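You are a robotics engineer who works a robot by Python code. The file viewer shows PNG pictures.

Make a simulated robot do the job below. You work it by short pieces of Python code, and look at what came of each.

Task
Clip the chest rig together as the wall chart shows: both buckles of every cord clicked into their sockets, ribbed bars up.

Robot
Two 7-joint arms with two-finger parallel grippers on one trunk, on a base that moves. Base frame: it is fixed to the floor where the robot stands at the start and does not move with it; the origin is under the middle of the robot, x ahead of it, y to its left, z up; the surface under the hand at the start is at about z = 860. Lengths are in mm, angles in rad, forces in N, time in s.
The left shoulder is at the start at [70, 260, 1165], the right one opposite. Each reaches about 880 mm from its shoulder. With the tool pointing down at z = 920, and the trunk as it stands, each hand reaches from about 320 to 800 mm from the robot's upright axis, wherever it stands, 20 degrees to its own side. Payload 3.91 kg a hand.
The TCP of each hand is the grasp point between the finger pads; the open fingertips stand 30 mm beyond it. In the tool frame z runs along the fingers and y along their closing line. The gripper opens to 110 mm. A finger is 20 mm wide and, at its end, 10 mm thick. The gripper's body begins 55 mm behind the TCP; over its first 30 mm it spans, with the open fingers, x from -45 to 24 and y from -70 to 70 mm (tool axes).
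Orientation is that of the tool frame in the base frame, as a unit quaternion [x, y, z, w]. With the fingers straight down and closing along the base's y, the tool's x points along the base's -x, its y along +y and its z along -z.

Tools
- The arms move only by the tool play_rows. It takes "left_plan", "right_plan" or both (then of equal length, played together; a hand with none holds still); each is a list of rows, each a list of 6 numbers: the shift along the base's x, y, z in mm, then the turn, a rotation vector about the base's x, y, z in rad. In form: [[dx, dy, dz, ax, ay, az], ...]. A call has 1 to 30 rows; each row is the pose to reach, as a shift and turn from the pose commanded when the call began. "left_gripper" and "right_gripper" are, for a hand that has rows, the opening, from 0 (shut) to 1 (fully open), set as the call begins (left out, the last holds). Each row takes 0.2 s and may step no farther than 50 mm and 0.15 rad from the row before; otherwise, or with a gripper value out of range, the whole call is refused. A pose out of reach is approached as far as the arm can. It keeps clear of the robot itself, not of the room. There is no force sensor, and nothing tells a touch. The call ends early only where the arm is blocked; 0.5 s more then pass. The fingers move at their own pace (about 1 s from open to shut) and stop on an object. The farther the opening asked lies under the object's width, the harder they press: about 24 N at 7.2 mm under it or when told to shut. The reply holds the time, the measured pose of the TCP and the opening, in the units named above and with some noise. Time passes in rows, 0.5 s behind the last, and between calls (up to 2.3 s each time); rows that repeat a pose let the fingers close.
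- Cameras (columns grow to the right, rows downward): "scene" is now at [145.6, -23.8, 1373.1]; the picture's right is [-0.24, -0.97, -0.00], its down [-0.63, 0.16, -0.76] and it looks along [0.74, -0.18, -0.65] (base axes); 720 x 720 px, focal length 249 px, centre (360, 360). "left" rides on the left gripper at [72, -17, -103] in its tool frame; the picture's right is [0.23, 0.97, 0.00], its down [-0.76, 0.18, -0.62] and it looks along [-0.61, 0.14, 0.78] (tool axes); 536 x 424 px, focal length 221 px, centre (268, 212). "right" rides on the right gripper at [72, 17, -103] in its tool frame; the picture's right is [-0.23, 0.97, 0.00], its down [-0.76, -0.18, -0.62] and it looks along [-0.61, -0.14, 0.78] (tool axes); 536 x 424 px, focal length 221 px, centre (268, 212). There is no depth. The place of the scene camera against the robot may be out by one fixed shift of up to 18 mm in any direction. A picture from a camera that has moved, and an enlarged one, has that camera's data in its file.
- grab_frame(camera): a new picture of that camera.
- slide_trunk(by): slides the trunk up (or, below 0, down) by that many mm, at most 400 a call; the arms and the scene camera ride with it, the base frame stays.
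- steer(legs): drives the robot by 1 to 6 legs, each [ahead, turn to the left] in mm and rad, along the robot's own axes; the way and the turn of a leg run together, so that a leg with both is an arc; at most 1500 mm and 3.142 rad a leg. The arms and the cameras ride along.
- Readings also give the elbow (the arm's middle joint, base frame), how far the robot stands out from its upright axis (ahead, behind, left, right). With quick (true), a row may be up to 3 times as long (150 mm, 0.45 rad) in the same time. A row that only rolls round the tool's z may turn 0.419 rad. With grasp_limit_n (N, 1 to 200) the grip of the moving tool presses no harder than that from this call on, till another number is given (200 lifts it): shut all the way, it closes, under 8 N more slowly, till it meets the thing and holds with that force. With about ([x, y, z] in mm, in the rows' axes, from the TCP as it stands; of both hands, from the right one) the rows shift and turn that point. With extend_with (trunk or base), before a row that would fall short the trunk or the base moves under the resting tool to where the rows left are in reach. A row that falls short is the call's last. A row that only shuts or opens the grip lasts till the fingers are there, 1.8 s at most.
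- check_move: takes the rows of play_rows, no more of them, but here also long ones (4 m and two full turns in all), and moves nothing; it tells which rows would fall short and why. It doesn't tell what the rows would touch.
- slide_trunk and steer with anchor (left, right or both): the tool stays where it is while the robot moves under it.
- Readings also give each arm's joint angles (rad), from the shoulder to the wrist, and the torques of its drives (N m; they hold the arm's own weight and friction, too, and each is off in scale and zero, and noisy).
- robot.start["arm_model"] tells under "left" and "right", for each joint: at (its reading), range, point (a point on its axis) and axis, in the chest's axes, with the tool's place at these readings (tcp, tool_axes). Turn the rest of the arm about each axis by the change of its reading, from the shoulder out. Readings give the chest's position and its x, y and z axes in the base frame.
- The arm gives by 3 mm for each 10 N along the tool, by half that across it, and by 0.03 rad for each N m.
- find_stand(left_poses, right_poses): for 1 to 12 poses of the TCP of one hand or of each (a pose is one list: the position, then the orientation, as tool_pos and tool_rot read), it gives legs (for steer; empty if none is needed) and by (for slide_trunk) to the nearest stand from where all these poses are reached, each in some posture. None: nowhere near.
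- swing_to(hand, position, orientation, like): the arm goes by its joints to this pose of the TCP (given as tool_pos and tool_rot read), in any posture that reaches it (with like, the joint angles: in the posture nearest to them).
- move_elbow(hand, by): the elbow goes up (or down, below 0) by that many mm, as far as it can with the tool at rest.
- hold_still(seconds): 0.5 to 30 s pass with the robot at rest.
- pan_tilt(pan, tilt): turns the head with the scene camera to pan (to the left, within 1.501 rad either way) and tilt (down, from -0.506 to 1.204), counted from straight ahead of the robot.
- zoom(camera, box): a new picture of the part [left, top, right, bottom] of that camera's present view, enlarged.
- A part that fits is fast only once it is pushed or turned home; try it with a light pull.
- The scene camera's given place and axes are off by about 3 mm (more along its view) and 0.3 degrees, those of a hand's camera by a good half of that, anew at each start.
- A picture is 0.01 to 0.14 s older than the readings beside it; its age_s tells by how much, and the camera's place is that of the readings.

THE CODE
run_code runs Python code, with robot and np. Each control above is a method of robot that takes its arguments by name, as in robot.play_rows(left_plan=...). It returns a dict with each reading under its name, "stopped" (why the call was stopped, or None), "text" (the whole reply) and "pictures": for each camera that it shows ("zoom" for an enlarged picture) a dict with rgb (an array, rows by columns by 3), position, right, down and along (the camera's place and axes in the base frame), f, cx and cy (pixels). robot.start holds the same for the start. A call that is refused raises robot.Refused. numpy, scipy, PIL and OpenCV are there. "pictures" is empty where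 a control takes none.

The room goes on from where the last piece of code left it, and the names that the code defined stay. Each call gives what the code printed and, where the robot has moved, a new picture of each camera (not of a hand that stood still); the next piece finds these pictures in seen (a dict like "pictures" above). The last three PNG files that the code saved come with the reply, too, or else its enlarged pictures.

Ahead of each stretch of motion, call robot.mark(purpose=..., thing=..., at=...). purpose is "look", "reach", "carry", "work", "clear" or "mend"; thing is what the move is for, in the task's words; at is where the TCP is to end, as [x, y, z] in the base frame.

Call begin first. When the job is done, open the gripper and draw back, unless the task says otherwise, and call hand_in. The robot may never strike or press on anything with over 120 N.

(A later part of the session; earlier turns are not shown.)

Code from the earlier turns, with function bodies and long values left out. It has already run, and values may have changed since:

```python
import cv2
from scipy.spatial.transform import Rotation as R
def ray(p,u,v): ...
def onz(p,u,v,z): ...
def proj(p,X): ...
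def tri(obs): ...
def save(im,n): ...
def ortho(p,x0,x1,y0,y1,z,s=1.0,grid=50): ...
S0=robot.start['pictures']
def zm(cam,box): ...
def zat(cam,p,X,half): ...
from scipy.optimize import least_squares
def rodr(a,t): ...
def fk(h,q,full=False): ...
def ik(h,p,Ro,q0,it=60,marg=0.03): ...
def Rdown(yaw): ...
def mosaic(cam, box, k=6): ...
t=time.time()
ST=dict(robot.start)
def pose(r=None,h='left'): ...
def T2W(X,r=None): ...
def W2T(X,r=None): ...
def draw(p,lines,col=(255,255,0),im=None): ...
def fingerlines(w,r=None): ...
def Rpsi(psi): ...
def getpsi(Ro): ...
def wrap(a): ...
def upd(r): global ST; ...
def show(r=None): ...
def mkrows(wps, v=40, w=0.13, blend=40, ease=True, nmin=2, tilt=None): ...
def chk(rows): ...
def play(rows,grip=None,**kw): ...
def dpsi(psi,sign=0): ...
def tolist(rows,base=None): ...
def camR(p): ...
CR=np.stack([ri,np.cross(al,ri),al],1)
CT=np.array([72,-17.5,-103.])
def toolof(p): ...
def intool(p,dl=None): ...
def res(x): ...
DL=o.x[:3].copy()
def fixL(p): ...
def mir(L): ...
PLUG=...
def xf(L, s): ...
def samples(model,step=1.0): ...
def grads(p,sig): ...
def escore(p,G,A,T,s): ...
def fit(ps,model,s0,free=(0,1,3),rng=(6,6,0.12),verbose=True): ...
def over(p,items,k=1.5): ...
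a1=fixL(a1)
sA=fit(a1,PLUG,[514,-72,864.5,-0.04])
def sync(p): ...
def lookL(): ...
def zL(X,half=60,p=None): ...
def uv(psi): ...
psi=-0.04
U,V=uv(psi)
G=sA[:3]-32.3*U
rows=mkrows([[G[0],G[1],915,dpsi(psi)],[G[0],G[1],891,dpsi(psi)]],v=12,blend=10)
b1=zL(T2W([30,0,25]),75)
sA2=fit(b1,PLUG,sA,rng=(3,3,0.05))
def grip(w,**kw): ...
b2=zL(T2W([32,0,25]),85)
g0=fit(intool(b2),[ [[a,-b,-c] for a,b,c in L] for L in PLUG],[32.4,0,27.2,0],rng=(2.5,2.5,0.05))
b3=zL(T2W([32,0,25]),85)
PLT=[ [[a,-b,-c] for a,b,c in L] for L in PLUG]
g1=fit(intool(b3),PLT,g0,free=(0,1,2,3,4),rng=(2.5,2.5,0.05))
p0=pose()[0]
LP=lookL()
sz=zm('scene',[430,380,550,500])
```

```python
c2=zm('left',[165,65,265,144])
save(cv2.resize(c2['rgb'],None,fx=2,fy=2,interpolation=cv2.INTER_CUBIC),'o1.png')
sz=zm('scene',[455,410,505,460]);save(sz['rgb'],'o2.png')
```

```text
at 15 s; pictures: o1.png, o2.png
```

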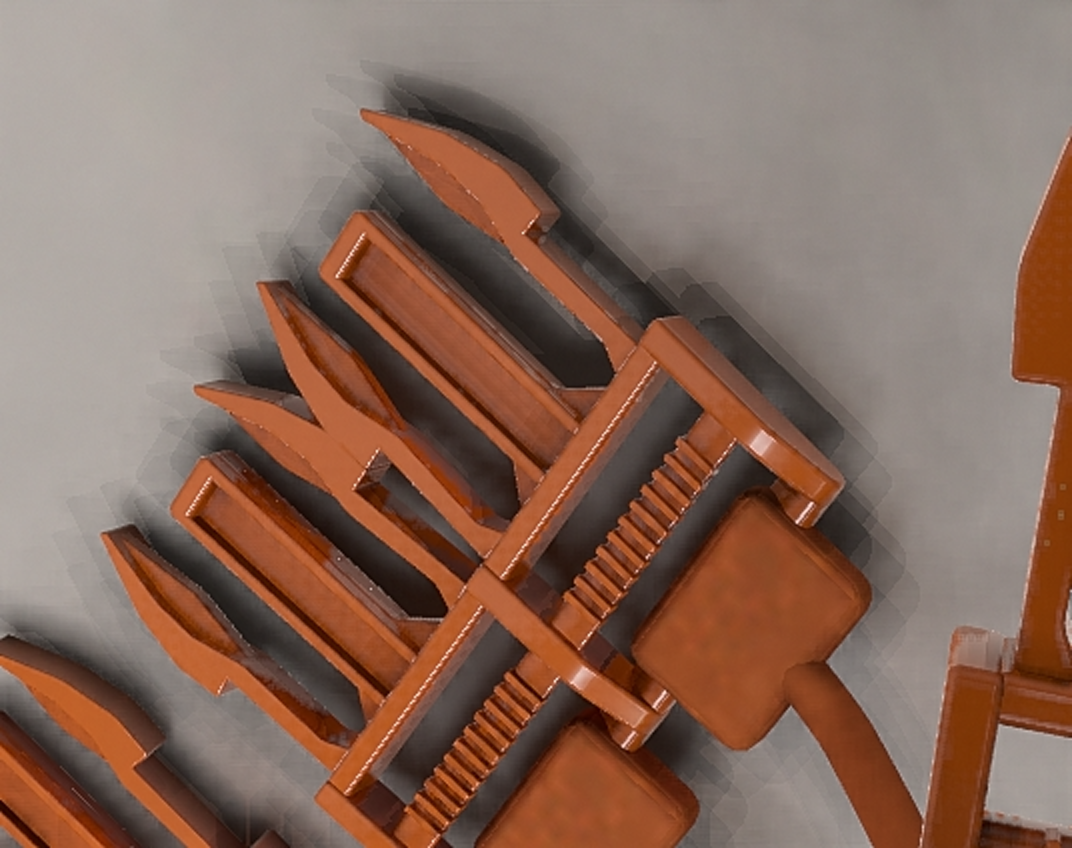

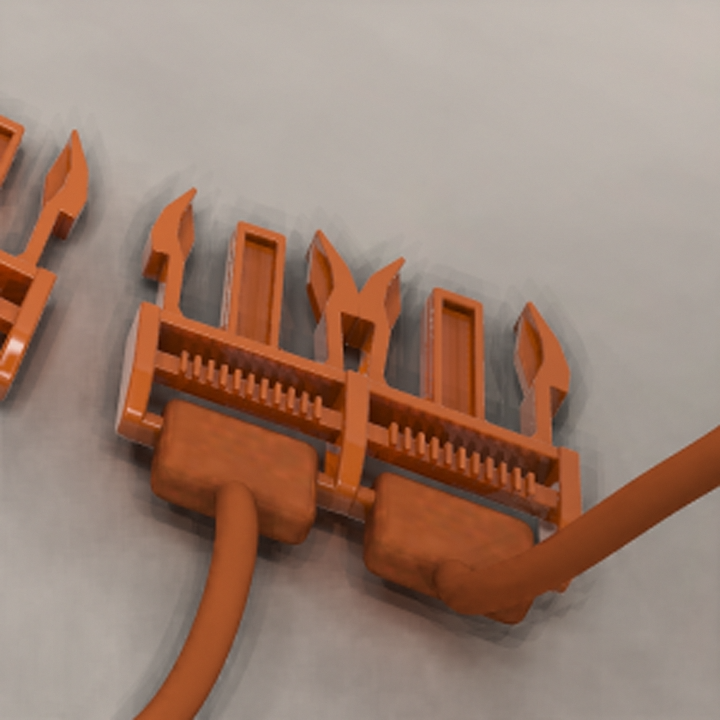

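```python
p0=pose()[0]
r=play(mkrows([[480,-60,1045,-0.5]],v=5))
LP=lookL()
c2=zL([505,-25,885],50)
save(cv2.resize(c2['rgb'],None,fx=1.5,fy=1.5,interpolation=cv2.INTER_CUBIC),'o1.png')
sz=zm('scene',[440,390,520,470]);save(sz['rgb'],'o2.png')
```

```text
t 17.2 tcp [ 481.5  -58.3 1044.7] psi -1.443 tilt [0.001 0.004] w 21.2 stopped None
   q [2.306, -0.223, -2.161, 1.555, -0.792, 0.719, -1.161] tq [21.76, 9.21, 2.37, -6.9, -0.18, -0.41, -0.22] base [-1.3, -2.2, 0.004] elbow [352.3, 152.0, 1398.1]
at 17 s; pictures: scene, left, o1.png, o2.png
```

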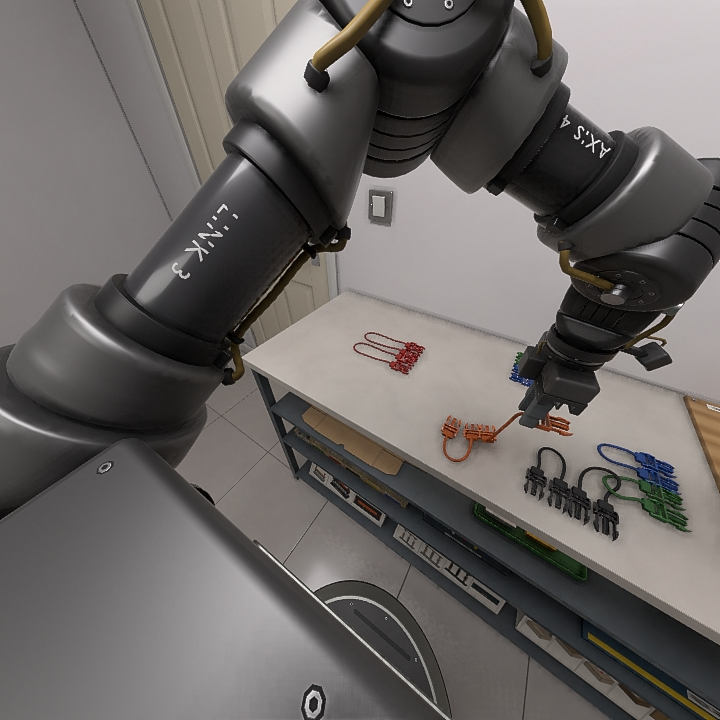

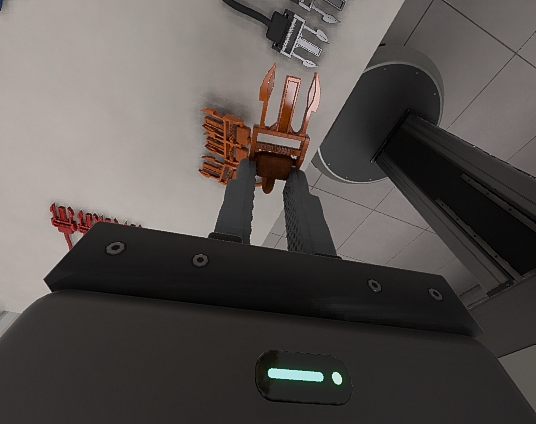

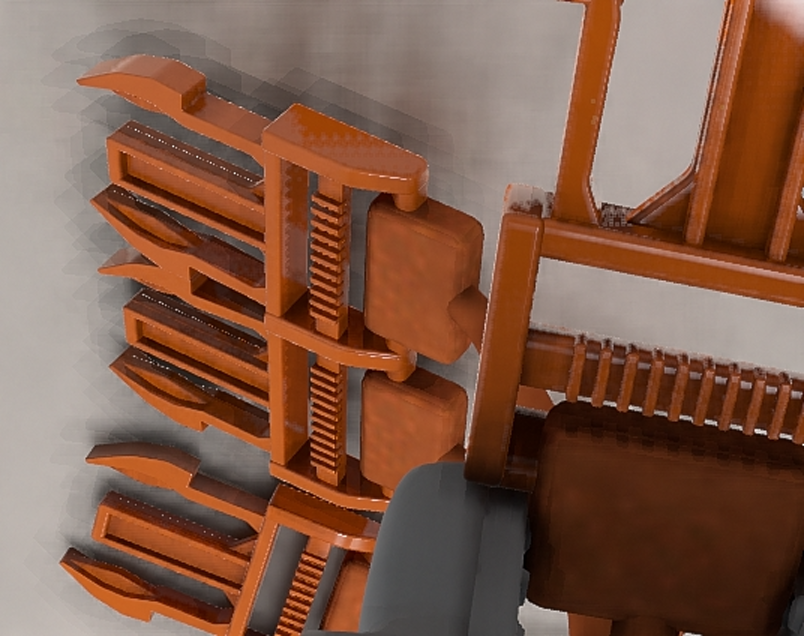

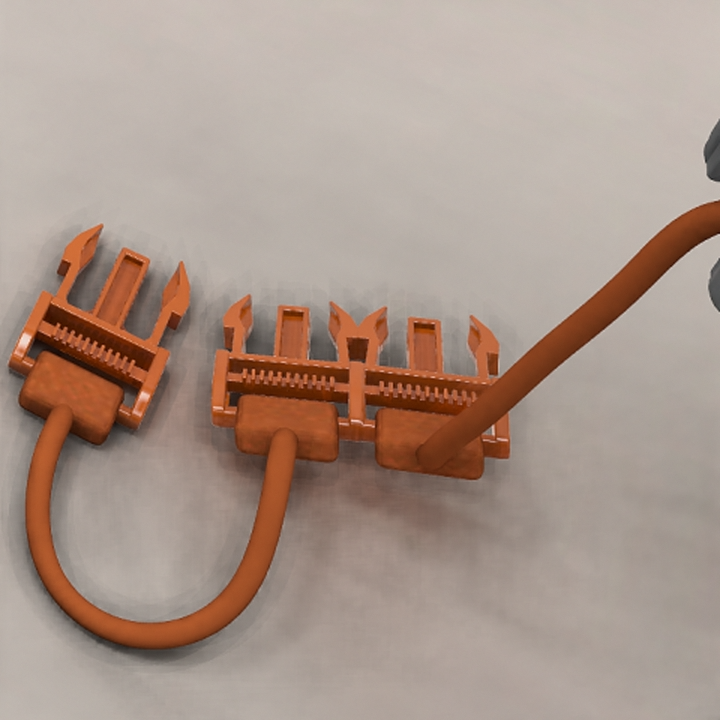

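```python
ims=[sz['rgb']];ims2=[c2['rgb']]
upd(robot.hold_still(seconds=4))
LP=lookL()
c2=zL([505,-25,885],50);ims2.append(c2['rgb'])
sz=zm('scene',[440,390,520,470]);ims.append(sz['rgb'])
save(np.hstack(ims),'o1.png');save(cv2.resize(np.hstack(ims2),None,fx=1.4,fy=1.4,interpolation=cv2.INTER_CUBIC),'o2.png')
```

```text
at 21 s; pictures: scene, o1.png, o2.png
```

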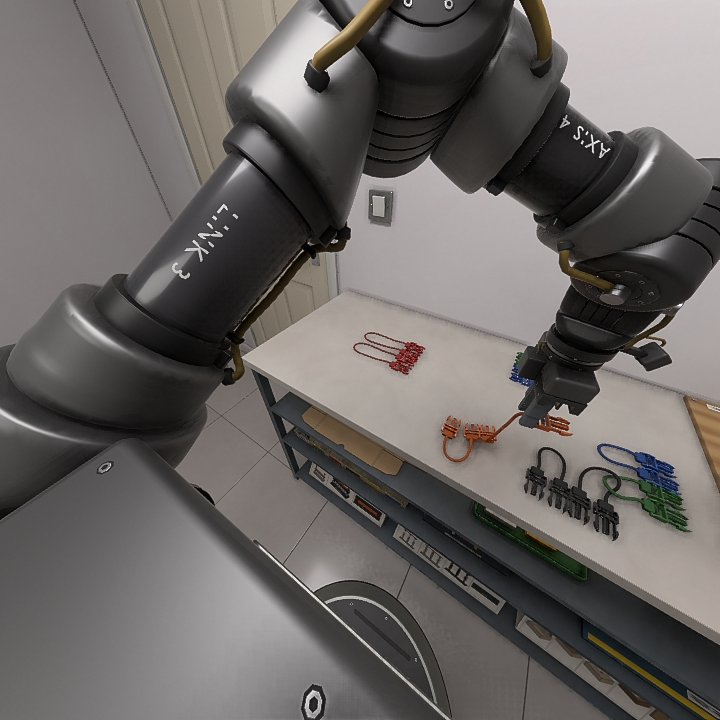

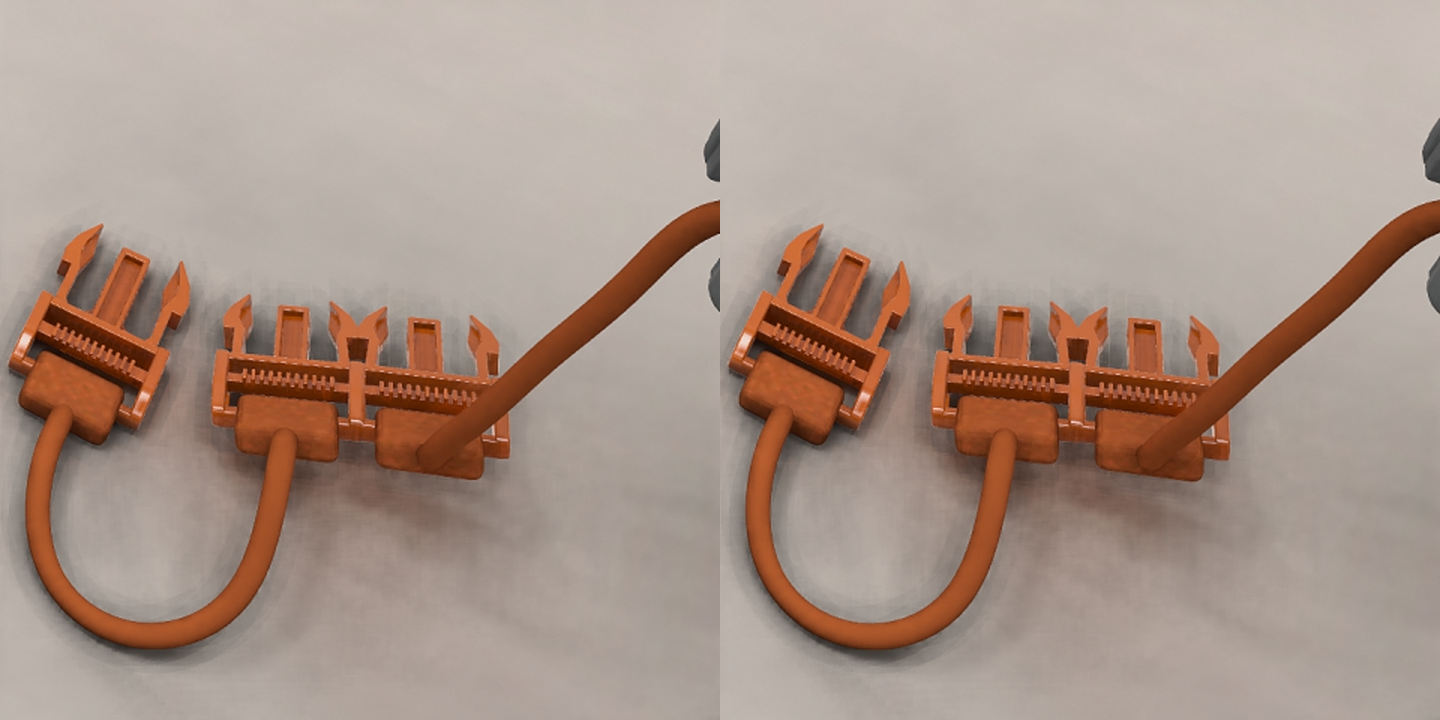

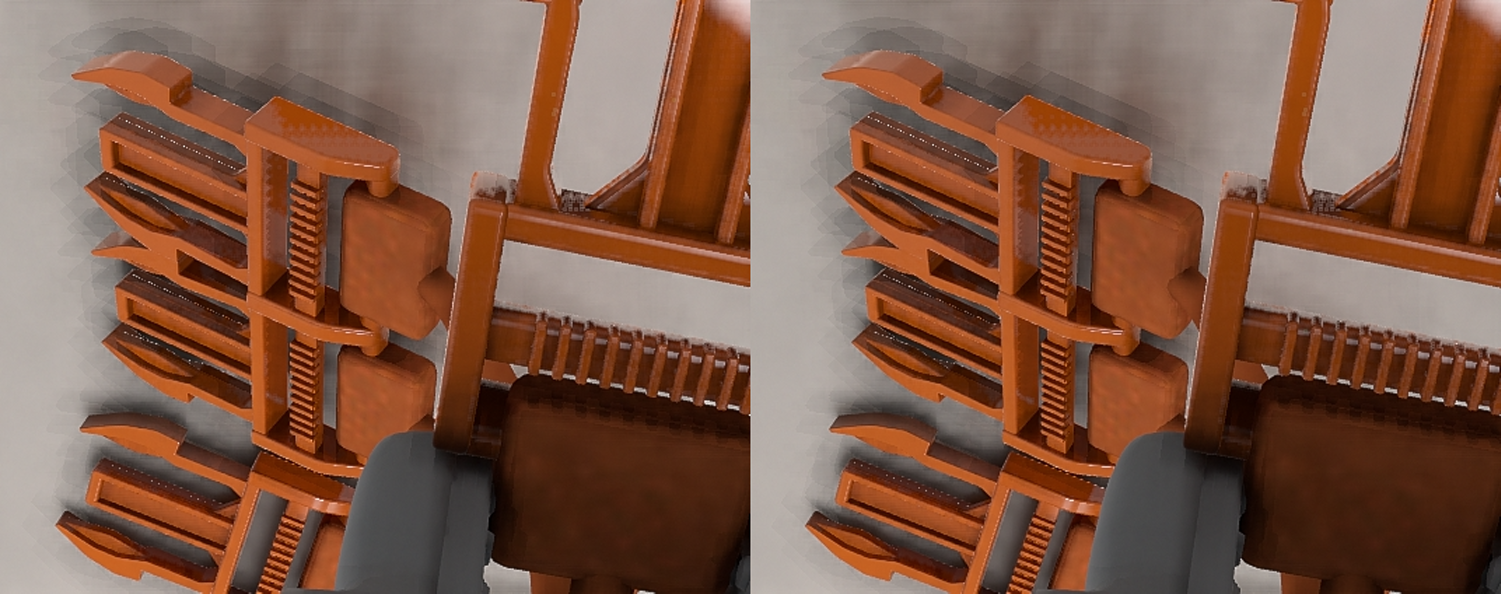

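```python
CAL={'left':dict(CR=CR,CT=CT,DL=DL)}
al=np.array([-0.606,-0.1415,0.7827]);ri=np.array([-0.2268,0.974,0]);al/=np.linalg.norm(al);ri-=al*(ri@al);ri/=np.linalg.norm(ri)
CAL['right']=dict(CR=np.stack([ri,np.cross(al,ri),al],1),CT=np.array([72,17.5,-103.]),DL=np.zeros(3))
def toolof(p,h):
    c=CAL[h];Rt=camR(p)@c['CR'].T
    return np.array(p.get('pos0',p['position']))-Rt@c['CT'],Rt
def intool(p,h,dl=None):
    c=CAL[h];q=dict(p);q['position']=c['CT']+(c['DL'] if dl is None else dl);q['right'],q['down'],q['along']=c['CR'].T;return q
def fixH(p,h):
    c=CAL[h];q=dict(p);pt,Rt=toolof(p,h);q['pos0']=np.array(p.get('pos0',p['position']));q['position']=pt+Rt@(c['CT']+c['DL'])
    q['right'],q['down'],q['along']=camR(p).T
    return q
def fing(w):
    Ls=[]
    for s in (1,-1):
        y=s*(w/2+0.7)
        Ls.append([[9.65,y,5],[9.65,y,30],[-9.65,y,30],[-9.65,y,5]]);Ls.append([[9.65,y,30],[9.65,y+s*9.3,30]])
    return Ls
rz=[];ims=[]
for s in (1,-1):
    p=zat('right',intool(S0['right'],'right'),[3,s*58,18],45);rz.append(p)
    ims.append(p['rgb']);print(s,proj(intool(p,'right'),[[9.65,s*55.9,30],[-9.65,s*55.9,30]]))
save(cv2.resize(np.hstack(ims),None,fx=1.5,fy=1.5,interpolation=cv2.INTER_CUBIC),'o1.png')
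```

```text
1 [[210.889 106.844]
 [210.527 269.669]]
-1 [[290.063 103.341]
 [360.591 235.205]]
at 21 s; pictures: o1.png
```

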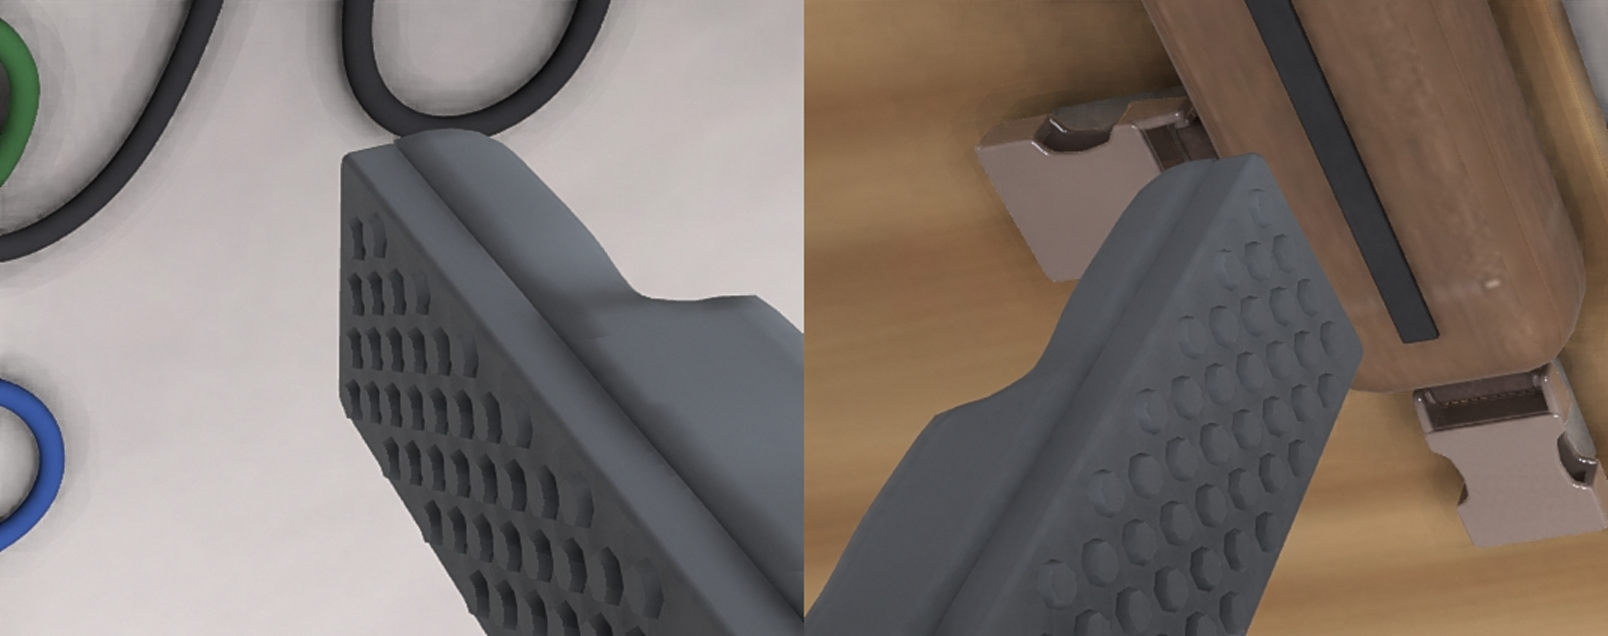

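```python
obsR=[(rz[0],(228,103.3),1,1),(rz[0],(226,267.3),-1,1),(rz[1],(303.3,101.3),1,-1),(rz[1],(372.7,235.3),-1,-1)]
f=lambda x:np.concatenate([proj(intool(p,'right',x),[fx*9.65,s*(55.2+.7),30])-uv_ for p,uv_,fx,s in obsR])
o=least_squares(f,[0,0,0]);print(o.x,f(o.x));CAL['right']['DL']=o.x
HP={}
def pose(h='left',r=None):
    r=r or ST
    return np.array(r[h+'_tool_pos'],float),R.from_quat(r[h+'_tool_rot']).as_matrix()
def T2W(h,X): p,Ro=pose(h);return np.asarray(X,float)@Ro.T+p
def W2T(h,X): p,Ro=pose(h);return (np.asarray(X,float)-p)@Ro
def show(hs=('left','right')):
    for h in hs:
        p,Ro=pose(h);tilt=(R.from_matrix(Rpsi(getpsi(Ro)).T@Ro)).as_rotvec()
        print(h[0].upper(),np.round(p,1),'psi %.3f'%getpsi(Ro),'tilt',np.round(tilt[:2],3),'w',ST[h+'_grip_width'],'q',np.round(ST[h+'_joint angles'],2),'tq',np.round(ST[h+'_joint torques'],1),'elb',np.round(ST[h+'_elbow']))
def look(h):
    p=fixH(robot.grab_frame(camera=h)['pictures'][h],h);pt,Rt=toolof(p,h)
    ST[h+'_tool_pos']=np.round(pt,2);ST[h+'_tool_rot']=R.from_matrix(Rt).as_quat();HP[h]=p;return p
def zH(h,X,half=60): return fixH(zat(h,HP[h],X,half),h)
def dpsi(h,psi,sign=0):
    d=wrap(psi-getpsi(pose(h)[1]))
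    if sign>0 and d<0:d+=2*np.pi
    if sign<0 and d>0:d-=2*np.pi
    return d
def mk(h,wps,v=40,w=0.14,blend=40,ease=True,nmin=2,tilt=None,keep=False):
    # wps: [x,y,z,dpsi(,speed)]; dpsi counted from the tool's present heading
    p0,R0=pose(h);psi0=getpsi(R0)
    P=[np.r_[p0,0.]]+[np.array(a[:4],float) for a in wps];Vs=[a[4] if len(a)>4 else v for a in wps]
    sc=np.array([1,1,1,v/w]);pts=[P[0]];vv=[]
    for i in range(1,len(P)-1):
        a,b,c=P[i-1],P[i],P[i+1]
        la=np.linalg.norm((b-a)*sc);lc=np.linalg.norm((c-b)*sc)
        bl=blend[i-1] if hasattr(blend,'__len__') else blend
        A=b+(a-b)*min(bl/max(la,1e-6),.5);C=b+(c-b)*min(bl/max(lc,1e-6),.5)
        for t in np.linspace(0,1,12): pts.append((1-t)**2*A+2*t*(1-t)*b+t*t*C);vv.append(Vs[i-1]*(1-t)+Vs[i]*t)
    pts.append(P[-1]);vv.append(Vs[-1]);pts=np.array(pts);d=np.diff(pts,axis=0)
    T=np.r_[0,np.cumsum(np.maximum(np.maximum(np.linalg.norm(d[:,:3],axis=1)/np.array(vv),np.abs(d[:,3])/w),1e-9))]
    tot=T[-1];n=max(nmin,int(np.ceil(tot))+(2 if ease and tot>2 else 0));wt=np.ones(n)
    if ease and n>=5: wt[0]=wt[-1]=.3;wt[1]=wt[-2]=.7
    s=np.cumsum(wt)/wt.sum()*tot
    Q=np.stack([np.interp(s,T,pts[:,k]) for k in range(4)],1)
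    Rt=Rpsi(psi0) if tilt is None else Rpsi(psi0)@R.from_rotvec([tilt[0],tilt[1],0]).as_matrix()
    corr=R.from_matrix(Rt@R0.T).as_rotvec()*(0 if keep else 1)
    return [(q[:3]-p0,R.from_euler('z',q[3])*R.from_rotvec(corr*min(1,(i+1)/min(n,8)))) for i,q in enumerate(Q)]
NOP=(np.zeros(3),R.identity())
def chk(**plans):
    k={}
    for h,rows in plans.items():
        L=tolist(rows)
        if len(L)>30: L=[L[int(i)] for i in np.linspace(0,len(L)-1,30)]
        t=robot.check_move(**{h+'_plan':L})['text'];print(h,len(rows),t);k[h]=t.startswith('every row')
    return all(k.values())
def play(left=None,right=None,gl=None,gr=None,quiet=False,**kw):
    P={h:list(r_) for h,r_ in(('left',left),('right',right)) if r_ is not None}
    n=max(len(r_) for r_ in P.values())
    for h in P:P[h]+=[P[h][-1]]*(n-len(P[h]))
    base={h:None for h in P}
    for i in range(0,n,30):
        k=dict(kw)
        for h,g in(('left',gl),('right',gr)):
            if h in P:
                k[h+'_plan']=tolist(P[h][i:i+30],base[h]);base[h]=P[h][min(i+29,n-1)]
                if g is not None and i==0:k[h+'_gripper']=float(np.clip(g/110.,0,1))
        r=upd(robot.play_rows(**k))
        if r['stopped']: print('STOPPED',r['stopped']);break
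    if not quiet: print('t',ST['clock']);show(list(P))
    return r
def one(h,rows,g=None,**kw): return play(**{h:rows,'g'+h[0]:g},**kw)
def grip(h,w,**kw): return one(h,[NOP],w,**kw)
def zS(X,half=60):
    return zat('scene',robot.grab_frame(camera='scene')['pictures']['scene'],X,half)
look('left')
robot.mark(purpose='mend',thing='orange cord that clings to its neighbour',at=[503,-79,892])
d=dpsi('left',-0.3)
r=one('left',mk('left',[[492,-75,950,d,22],[503,-79,915,d,15],[503,-79,892,d,8]],blend=15))
look('left')
save(zS([500,-20,880],60)['rgb'],'o1.png')
```

```text
[ 0.013 -1.668  0.203] [ 0.057  0.84   0.335  0.306 -0.392  0.164 -0.016 -1.525]
t 24.7
L [502.5 -80.3 891.9] psi -0.305 tilt [0.001 0.004] w 21.3 q [ 1.87 -0.29 -2.12  1.34 -1.01  0.41 -0.2 ] tq [23.7  4.6  3.5 -5.  -0.2 -0.3 -0.1] elb [ 415.  128. 1255.]
at 25 s; pictures: scene, left, o1.png
```

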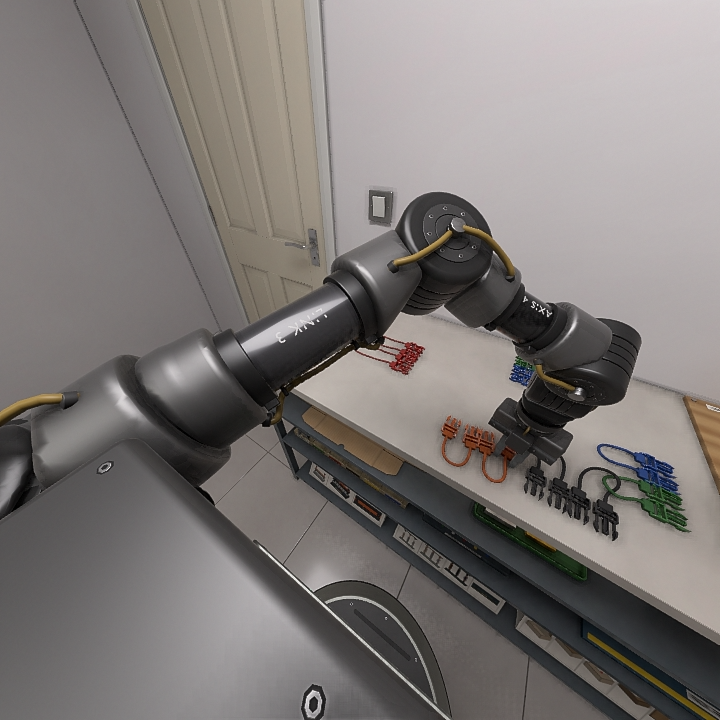

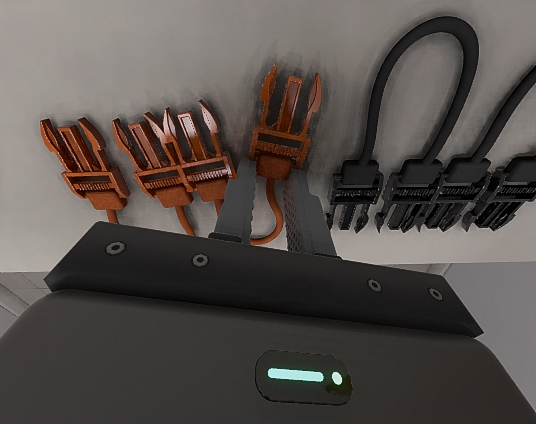

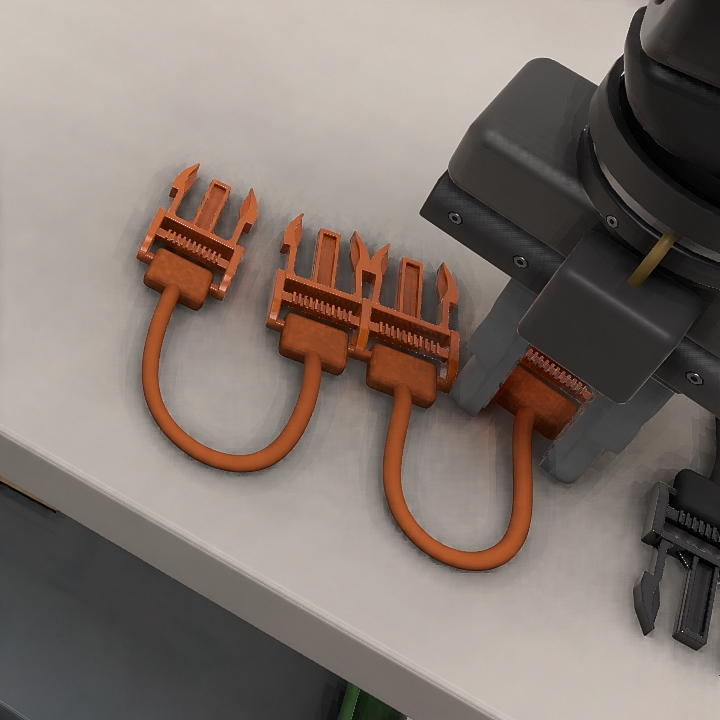

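```python
ZP=864.5   # mid plane of a buckle lying on the table
def findplug(h,s0,rng=(6,6,0.15),free=(0,1,3),half=None,name=None):
    s0=np.array(s0,float);d=(s0[:3]-HP[h]['position'])@HP[h]['along']
    p=zH(h,s0[:3],half or max(45,221*62/d))
    s=fit(p,PLUG,s0,free=free,rng=rng)
    if name: save(over(p,[(PLUG,s)],1.5),name)
    return s
def gpos(s,dz=0,back=32.3):
    G=s[:3]-back*uv(s[3])[0];G[2]=s[2]+26.7+dz;return G
sA=findplug('left',np.r_[T2W('left',[33,-1,27])[:2],ZP,-0.28],rng=(3,3,0.05))
sA1=findplug('left',[518,36,ZP,-0.05],name='o1.png')
robot.mark(purpose='reach',thing='free buckle of the other orange cord',at=list(gpos(sA1)))
grip('left',27,quiet=True)
p0=pose('left')[0];G=gpos(sA1,45);d=dpsi('left',sA1[3])
r=one('left',mk('left',[[p0[0],p0[1],935,0,20],[*G,d]],blend=22),28)
look('left');sA1=findplug('left',sA1,rng=(4,4,0.05),name='o2.png')
```

```text
fit [535.909 -89.064 864.5    -0.277   0.      0.   ] score 0.879
fit [520.398  34.652 864.5    -0.081   0.      0.   ] score 1.068
t 27.0
L [486.5  37.5 936.3] psi -0.080 tilt [ 0.008 -0.   ] w 27.9 q [ 1.96  0.05 -2.02  1.75 -1.09  0.3   0.04] tq [24.2  2.9  4.2 -4.6 -0.4 -0.3 -0.1] elb [ 430.  252. 1295.]
fit [519.72   36.821 864.5    -0.033   0.      0.   ] score 0.955
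at 27 s; pictures: scene, left, o1.png, o2.png
```

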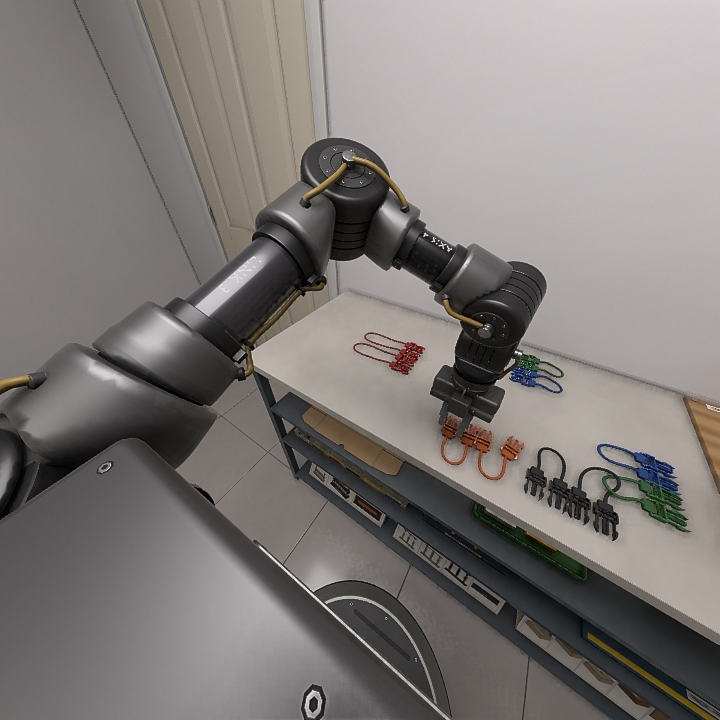

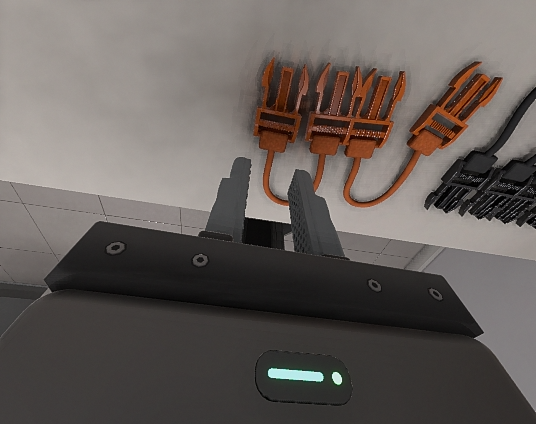

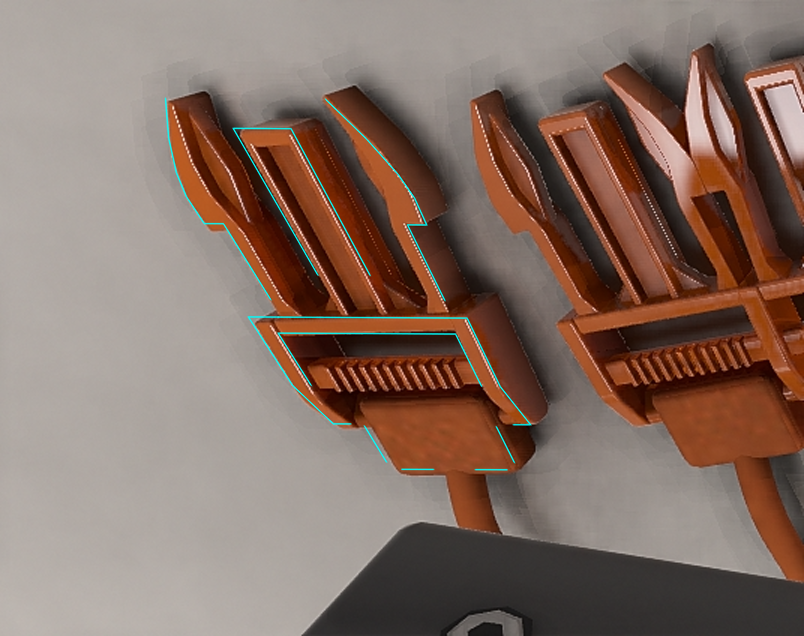

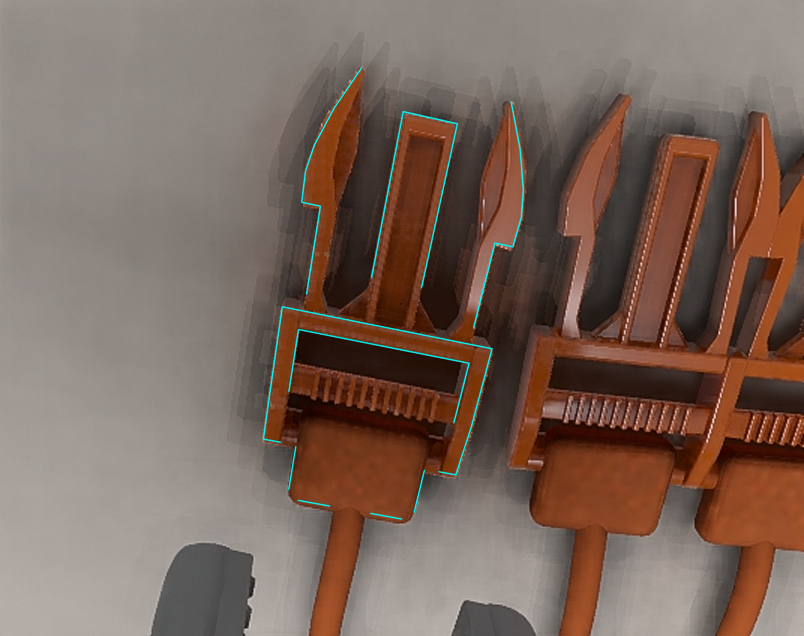

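```python
PLT=[[[a,-b,-c] for a,b,c in L] for L in PLUG]
def inhand(h,name=None,g=(33,0,26.7,0),free=(0,1,2,3,4)):
    look(h);p=intool(zH(h,T2W(h,[36,0,25]),90),h)
    s=fit(p,PLT,g,free=(0,1,3),rng=(2.5,2.5,0.05),verbose=False)
    s=fit(p,PLT,s,free=free,rng=None)
    if name: save(over(p,[(PLT,s)],1.5),name)
    return s
def descend(h,s,dz=0):
    G=gpos(s,dz);d=dpsi(h,s[3])
    one(h,mk(h,[[G[0],G[1],G[2]+20,d,14],[*G,d,9]],blend=8),quiet=True)
    look(h);p=zH(h,s[:3],90);s2=fit(p,PLUG,s,rng=(2.5,2.5,0.05),verbose=False)
    print('at bottom, buckle in tool',W2T(h,s2[:3]),'dpsi %.3f'%wrap(s2[3]-getpsi(pose(h)[1])),'z',pose(h)[0][2])
    return s2,over(p,[(PLUG,s2),([T2W(h,L) for L in fing(ST[h+'_grip_width'])],None)],1.3)
s2,im=descend('left',sA1);save(im,'o1.png')
t=W2T('left',s2[:3]);assert abs(t[1])<2.5 and 31<t[0]<34.5
grip('left',0);gL=inhand('left')
look('right')
robot.mark(purpose='reach',thing='free buckle of the first orange cord (right hand), left hand making room',at=list(gpos(sA)))
G=gpos(sA,45)
rl=mk('left',[[485,55,903,0.3],[478,115,905,dpsi('left',1.57)]],v=20)
rr=mk('right',[[*G,dpsi('right',sA[3],+1)]])
if chk(left=rl,right=rr): play(rl,rr,gr=28)
look('right');sA=findplug('right',sA,rng=(8,8,0.15),name='o2.png')
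```

```text
at bottom, buckle in tool [30.637 -0.215 32.45 ] dpsi -0.004 z 896.67
Traceback (most recent call last):
  File "code28", line 15, in <module>
    t=W2T('left',s2[:3]);assert abs(t[1])<2.5 and 31<t[0]<34.5
                                ^^^^^^^^^^^^^^^^^^^^^^^^^^^^^^
AssertionError
at 29 s; pictures: scene, left, o1.png
```

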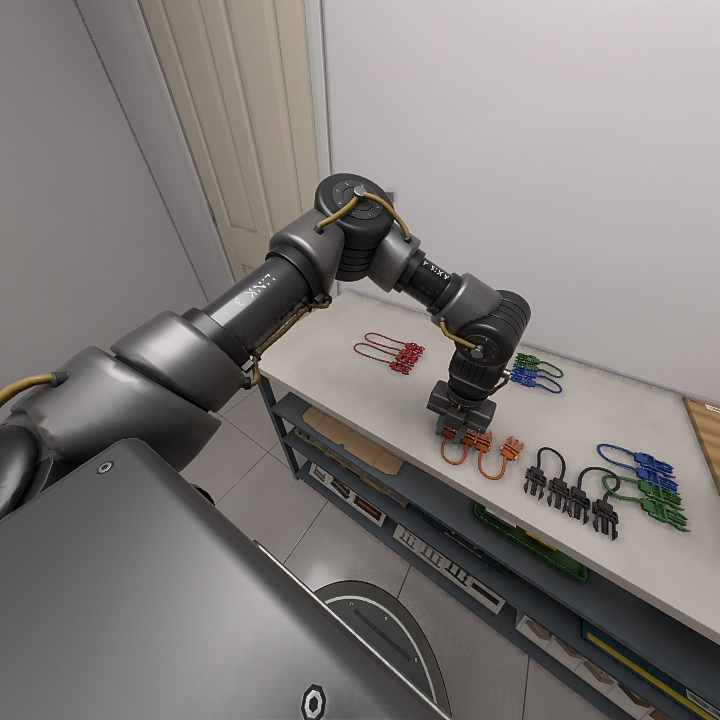

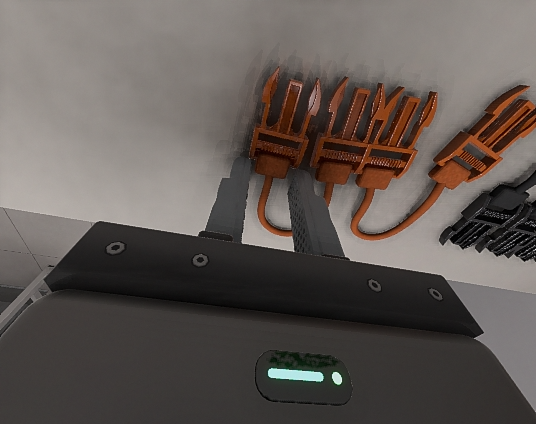

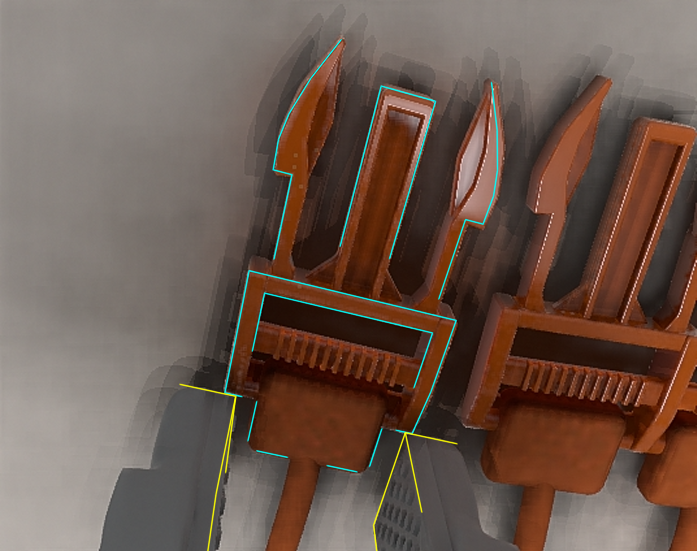

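```python
robot.mark(purpose='mend',thing='free buckle of the other orange cord',at=list(gpos(sA1)))
U,V=uv(sA1[3]);I=R.identity()
rows=[(np.array([0,0,8.]),I),(np.array([0,0,10.])-3*U,I),(np.array([0,0,7.])-4*U,I),(np.array([0,0,2.])-4*U,I),(-3.5*U,I)]
one('left',rows);look('left')
p=zH('left',sA1[:3],90);s2=fit(p,PLUG,sA1,rng=(2.5,2.5,0.05))
print(W2T('left',s2[:3]),pose('left')[0]);save(over(p,[(PLUG,s2),([T2W('left',L) for L in fing(28)],None)],1.3),'o1.png')
```

```text
t 29.8
L [484.5  36.7 893.3] psi -0.034 tilt [-0.004  0.004] w 27.9 q [ 1.86  0.04 -2.04  1.74 -1.07  0.21  0.08] tq [24.6  2.6  4.8 -4.2 -0.2 -0.4 -0.2] elb [ 439.  249. 1260.]
fit [520.072  35.835 864.5    -0.032   0.      0.   ] score 0.942
[34.736 -0.685 28.684] [485.28  36.31 893.12]
at 30 s; pictures: scene, left, o1.png
```

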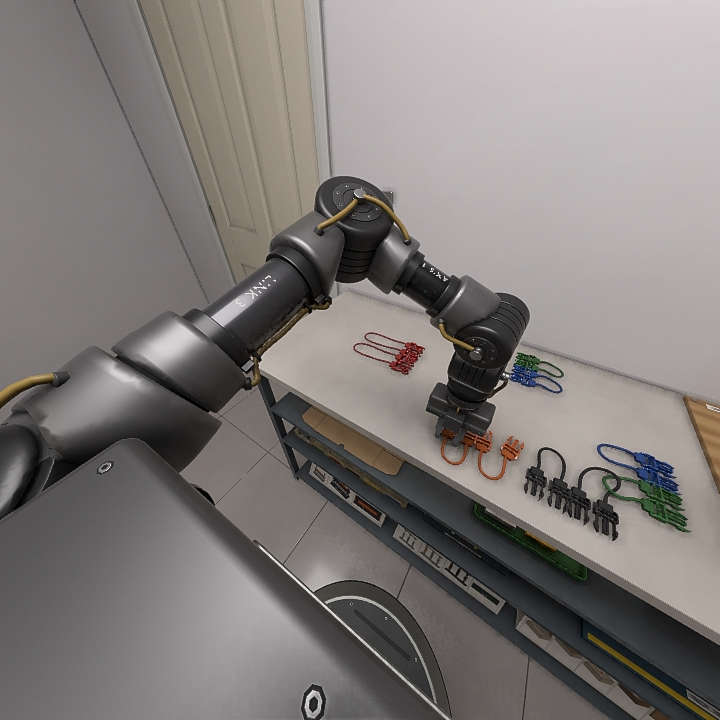

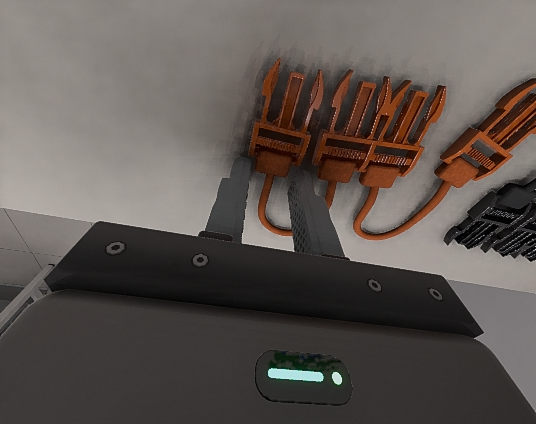

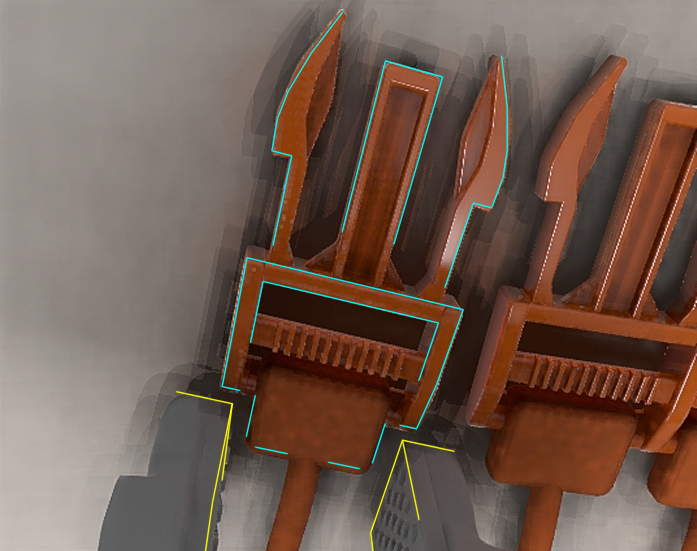

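```python
def seat(h,s2,zt=None):
    G=gpos(s2,0,32.0);p0=pose(h)[0];d=G-p0
    d[2]=np.clip(d[2],-2.0,1.0)
    one(h,[(d,R.identity())],quiet=True);grip(h,0,quiet=True)
    print('gripped w',ST[h+'_grip_width'])
seat('left',s2);gL=inhand('left','o1.png');print(pose('left')[0])
look('right')
robot.mark(purpose='reach',thing='free buckle of the first orange cord (right hand), left hand making room',at=list(gpos(sA)))
G=gpos(sA,45,34.5)
rl=mk('left',[[485,55,903,0.3],[478,115,905,dpsi('left',1.57)]],v=20)
rr=mk('right',[[*G,dpsi('right',sA[3],+1)]])
if chk(left=rl,right=rr): play(rl,rr,gr=28)
look('right');sA=findplug('right',sA,rng=(8,8,0.15),name='o2.png')
```

```text
gripped w 20.8
fit [32.687 -0.311 24.773  0.007  0.04   0.   ] score 1.003
[487.34  37.5  890.85]
left 14 every row is in reach
right 23 every row is in reach
t 36.0
L [478.  114.4 903.8] psi 1.564 tilt [-0.003  0.   ] w 20.8 q [ 1.82  0.27 -1.92  1.9  -1.23  0.13  1.6 ] tq [24.5  1.5  5.3 -3.6 -0.4 -0.3 -0.2] elb [ 435.  335. 1245.]
R [504.  -79.1 936.7] psi -0.277 tilt [-0.001  0.006] w 27.9 q [ 2.05  0.09 -2.2   1.79 -0.92  0.34  0.36] tq [20.5  1.7  5.6 -2.3 -0.1  0.1 -0. ] elb [ 416. -270. 1321.]
fit [533.858 -88.76  864.5    -0.291   0.      0.   ] score 0.906
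at 36 s; pictures: scene, right, left, o1.png, o2.png
```

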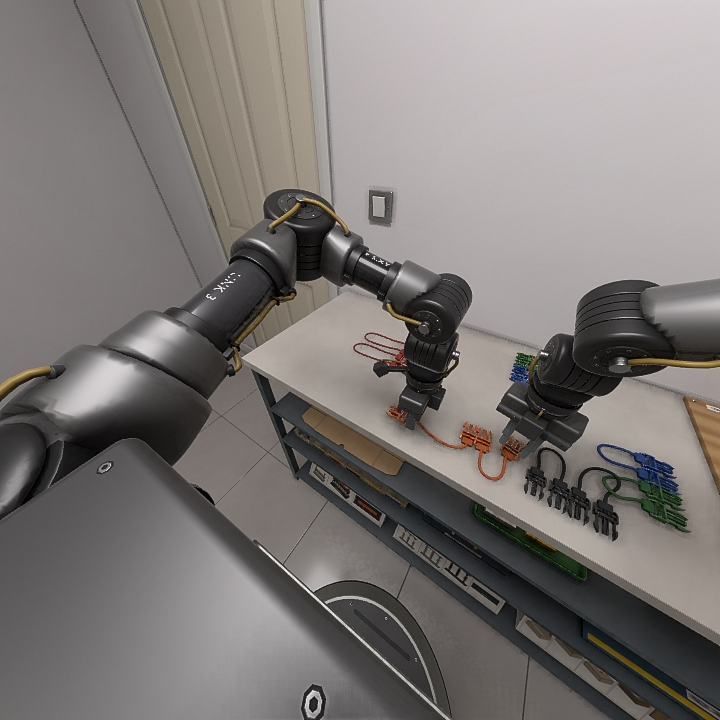

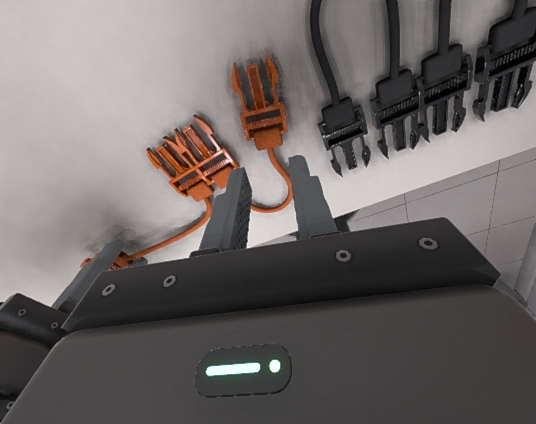

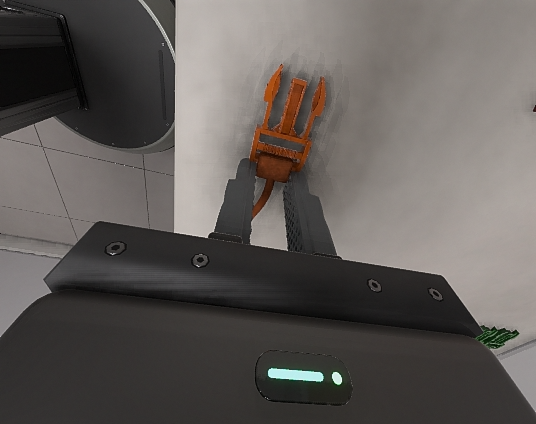

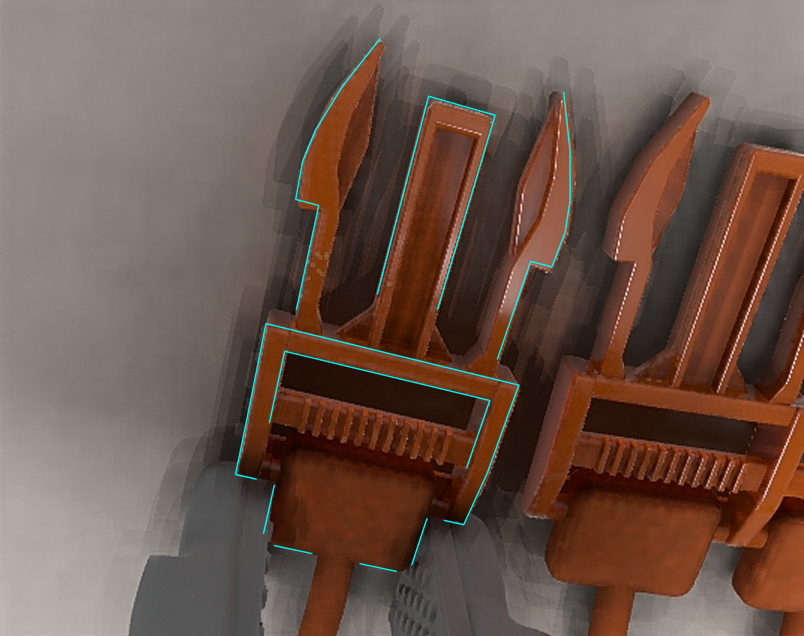

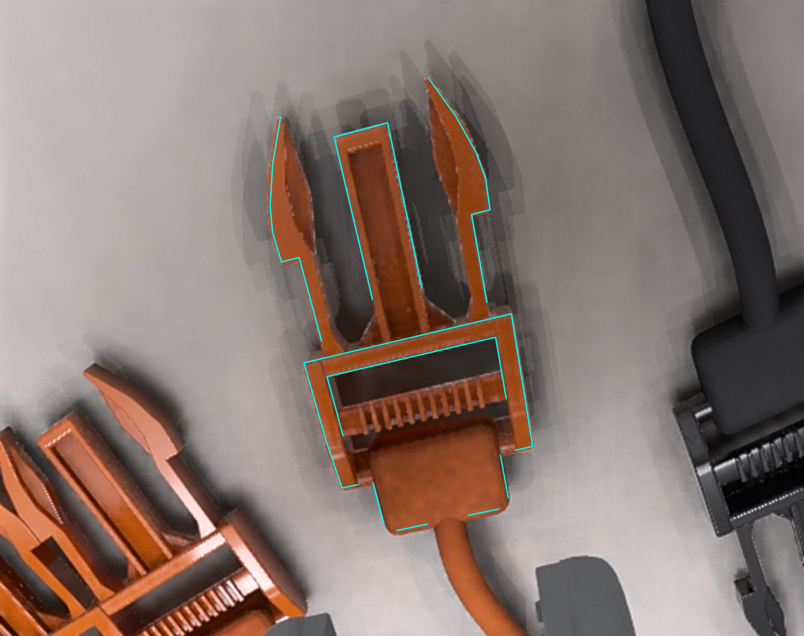

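```python
gL=inhand('left','o1.png')
def descend(h,s,dz=0):
    G=gpos(s,dz,34.8);d=dpsi(h,s[3])
    one(h,mk(h,[[G[0],G[1],G[2]+20,d,14],[*G,d,9]],blend=8),quiet=True)
    look(h);p=zH(h,s[:3],90);s2=fit(p,PLUG,s,rng=(2.5,2.5,0.05),verbose=False)
    print('at bottom, buckle in tool',W2T(h,s2[:3]),'dpsi %.3f'%wrap(s2[3]-getpsi(pose(h)[1])),'z',pose(h)[0][2])
    return s2,over(p,[(PLUG,s2),([T2W(h,L) for L in fing(ST[h+'_grip_width'])],None)],1.3)
s2,im=descend('right',sA);save(im,'o2.png')
t=W2T('right',s2[:3]);assert abs(t[1])<2.5 and 31.5<t[0]<38 and t[2]<29.5
seat('right',s2);gR=inhand('right','o3.png');print(pose('right')[0])
```

```text
fit [32.168  0.48  25.999  0.026  0.046  0.   ] score 1.033
at bottom, buckle in tool [33.123  0.88  26.546] dpsi -0.000 z 891.19
gripped w 20.8
fit [33.08   0.075 25.046 -0.011  0.022  0.   ] score 0.979
[502.16 -79.83 891.36]
at 39 s; pictures: scene, right, o1.png, o2.png, o3.png
```

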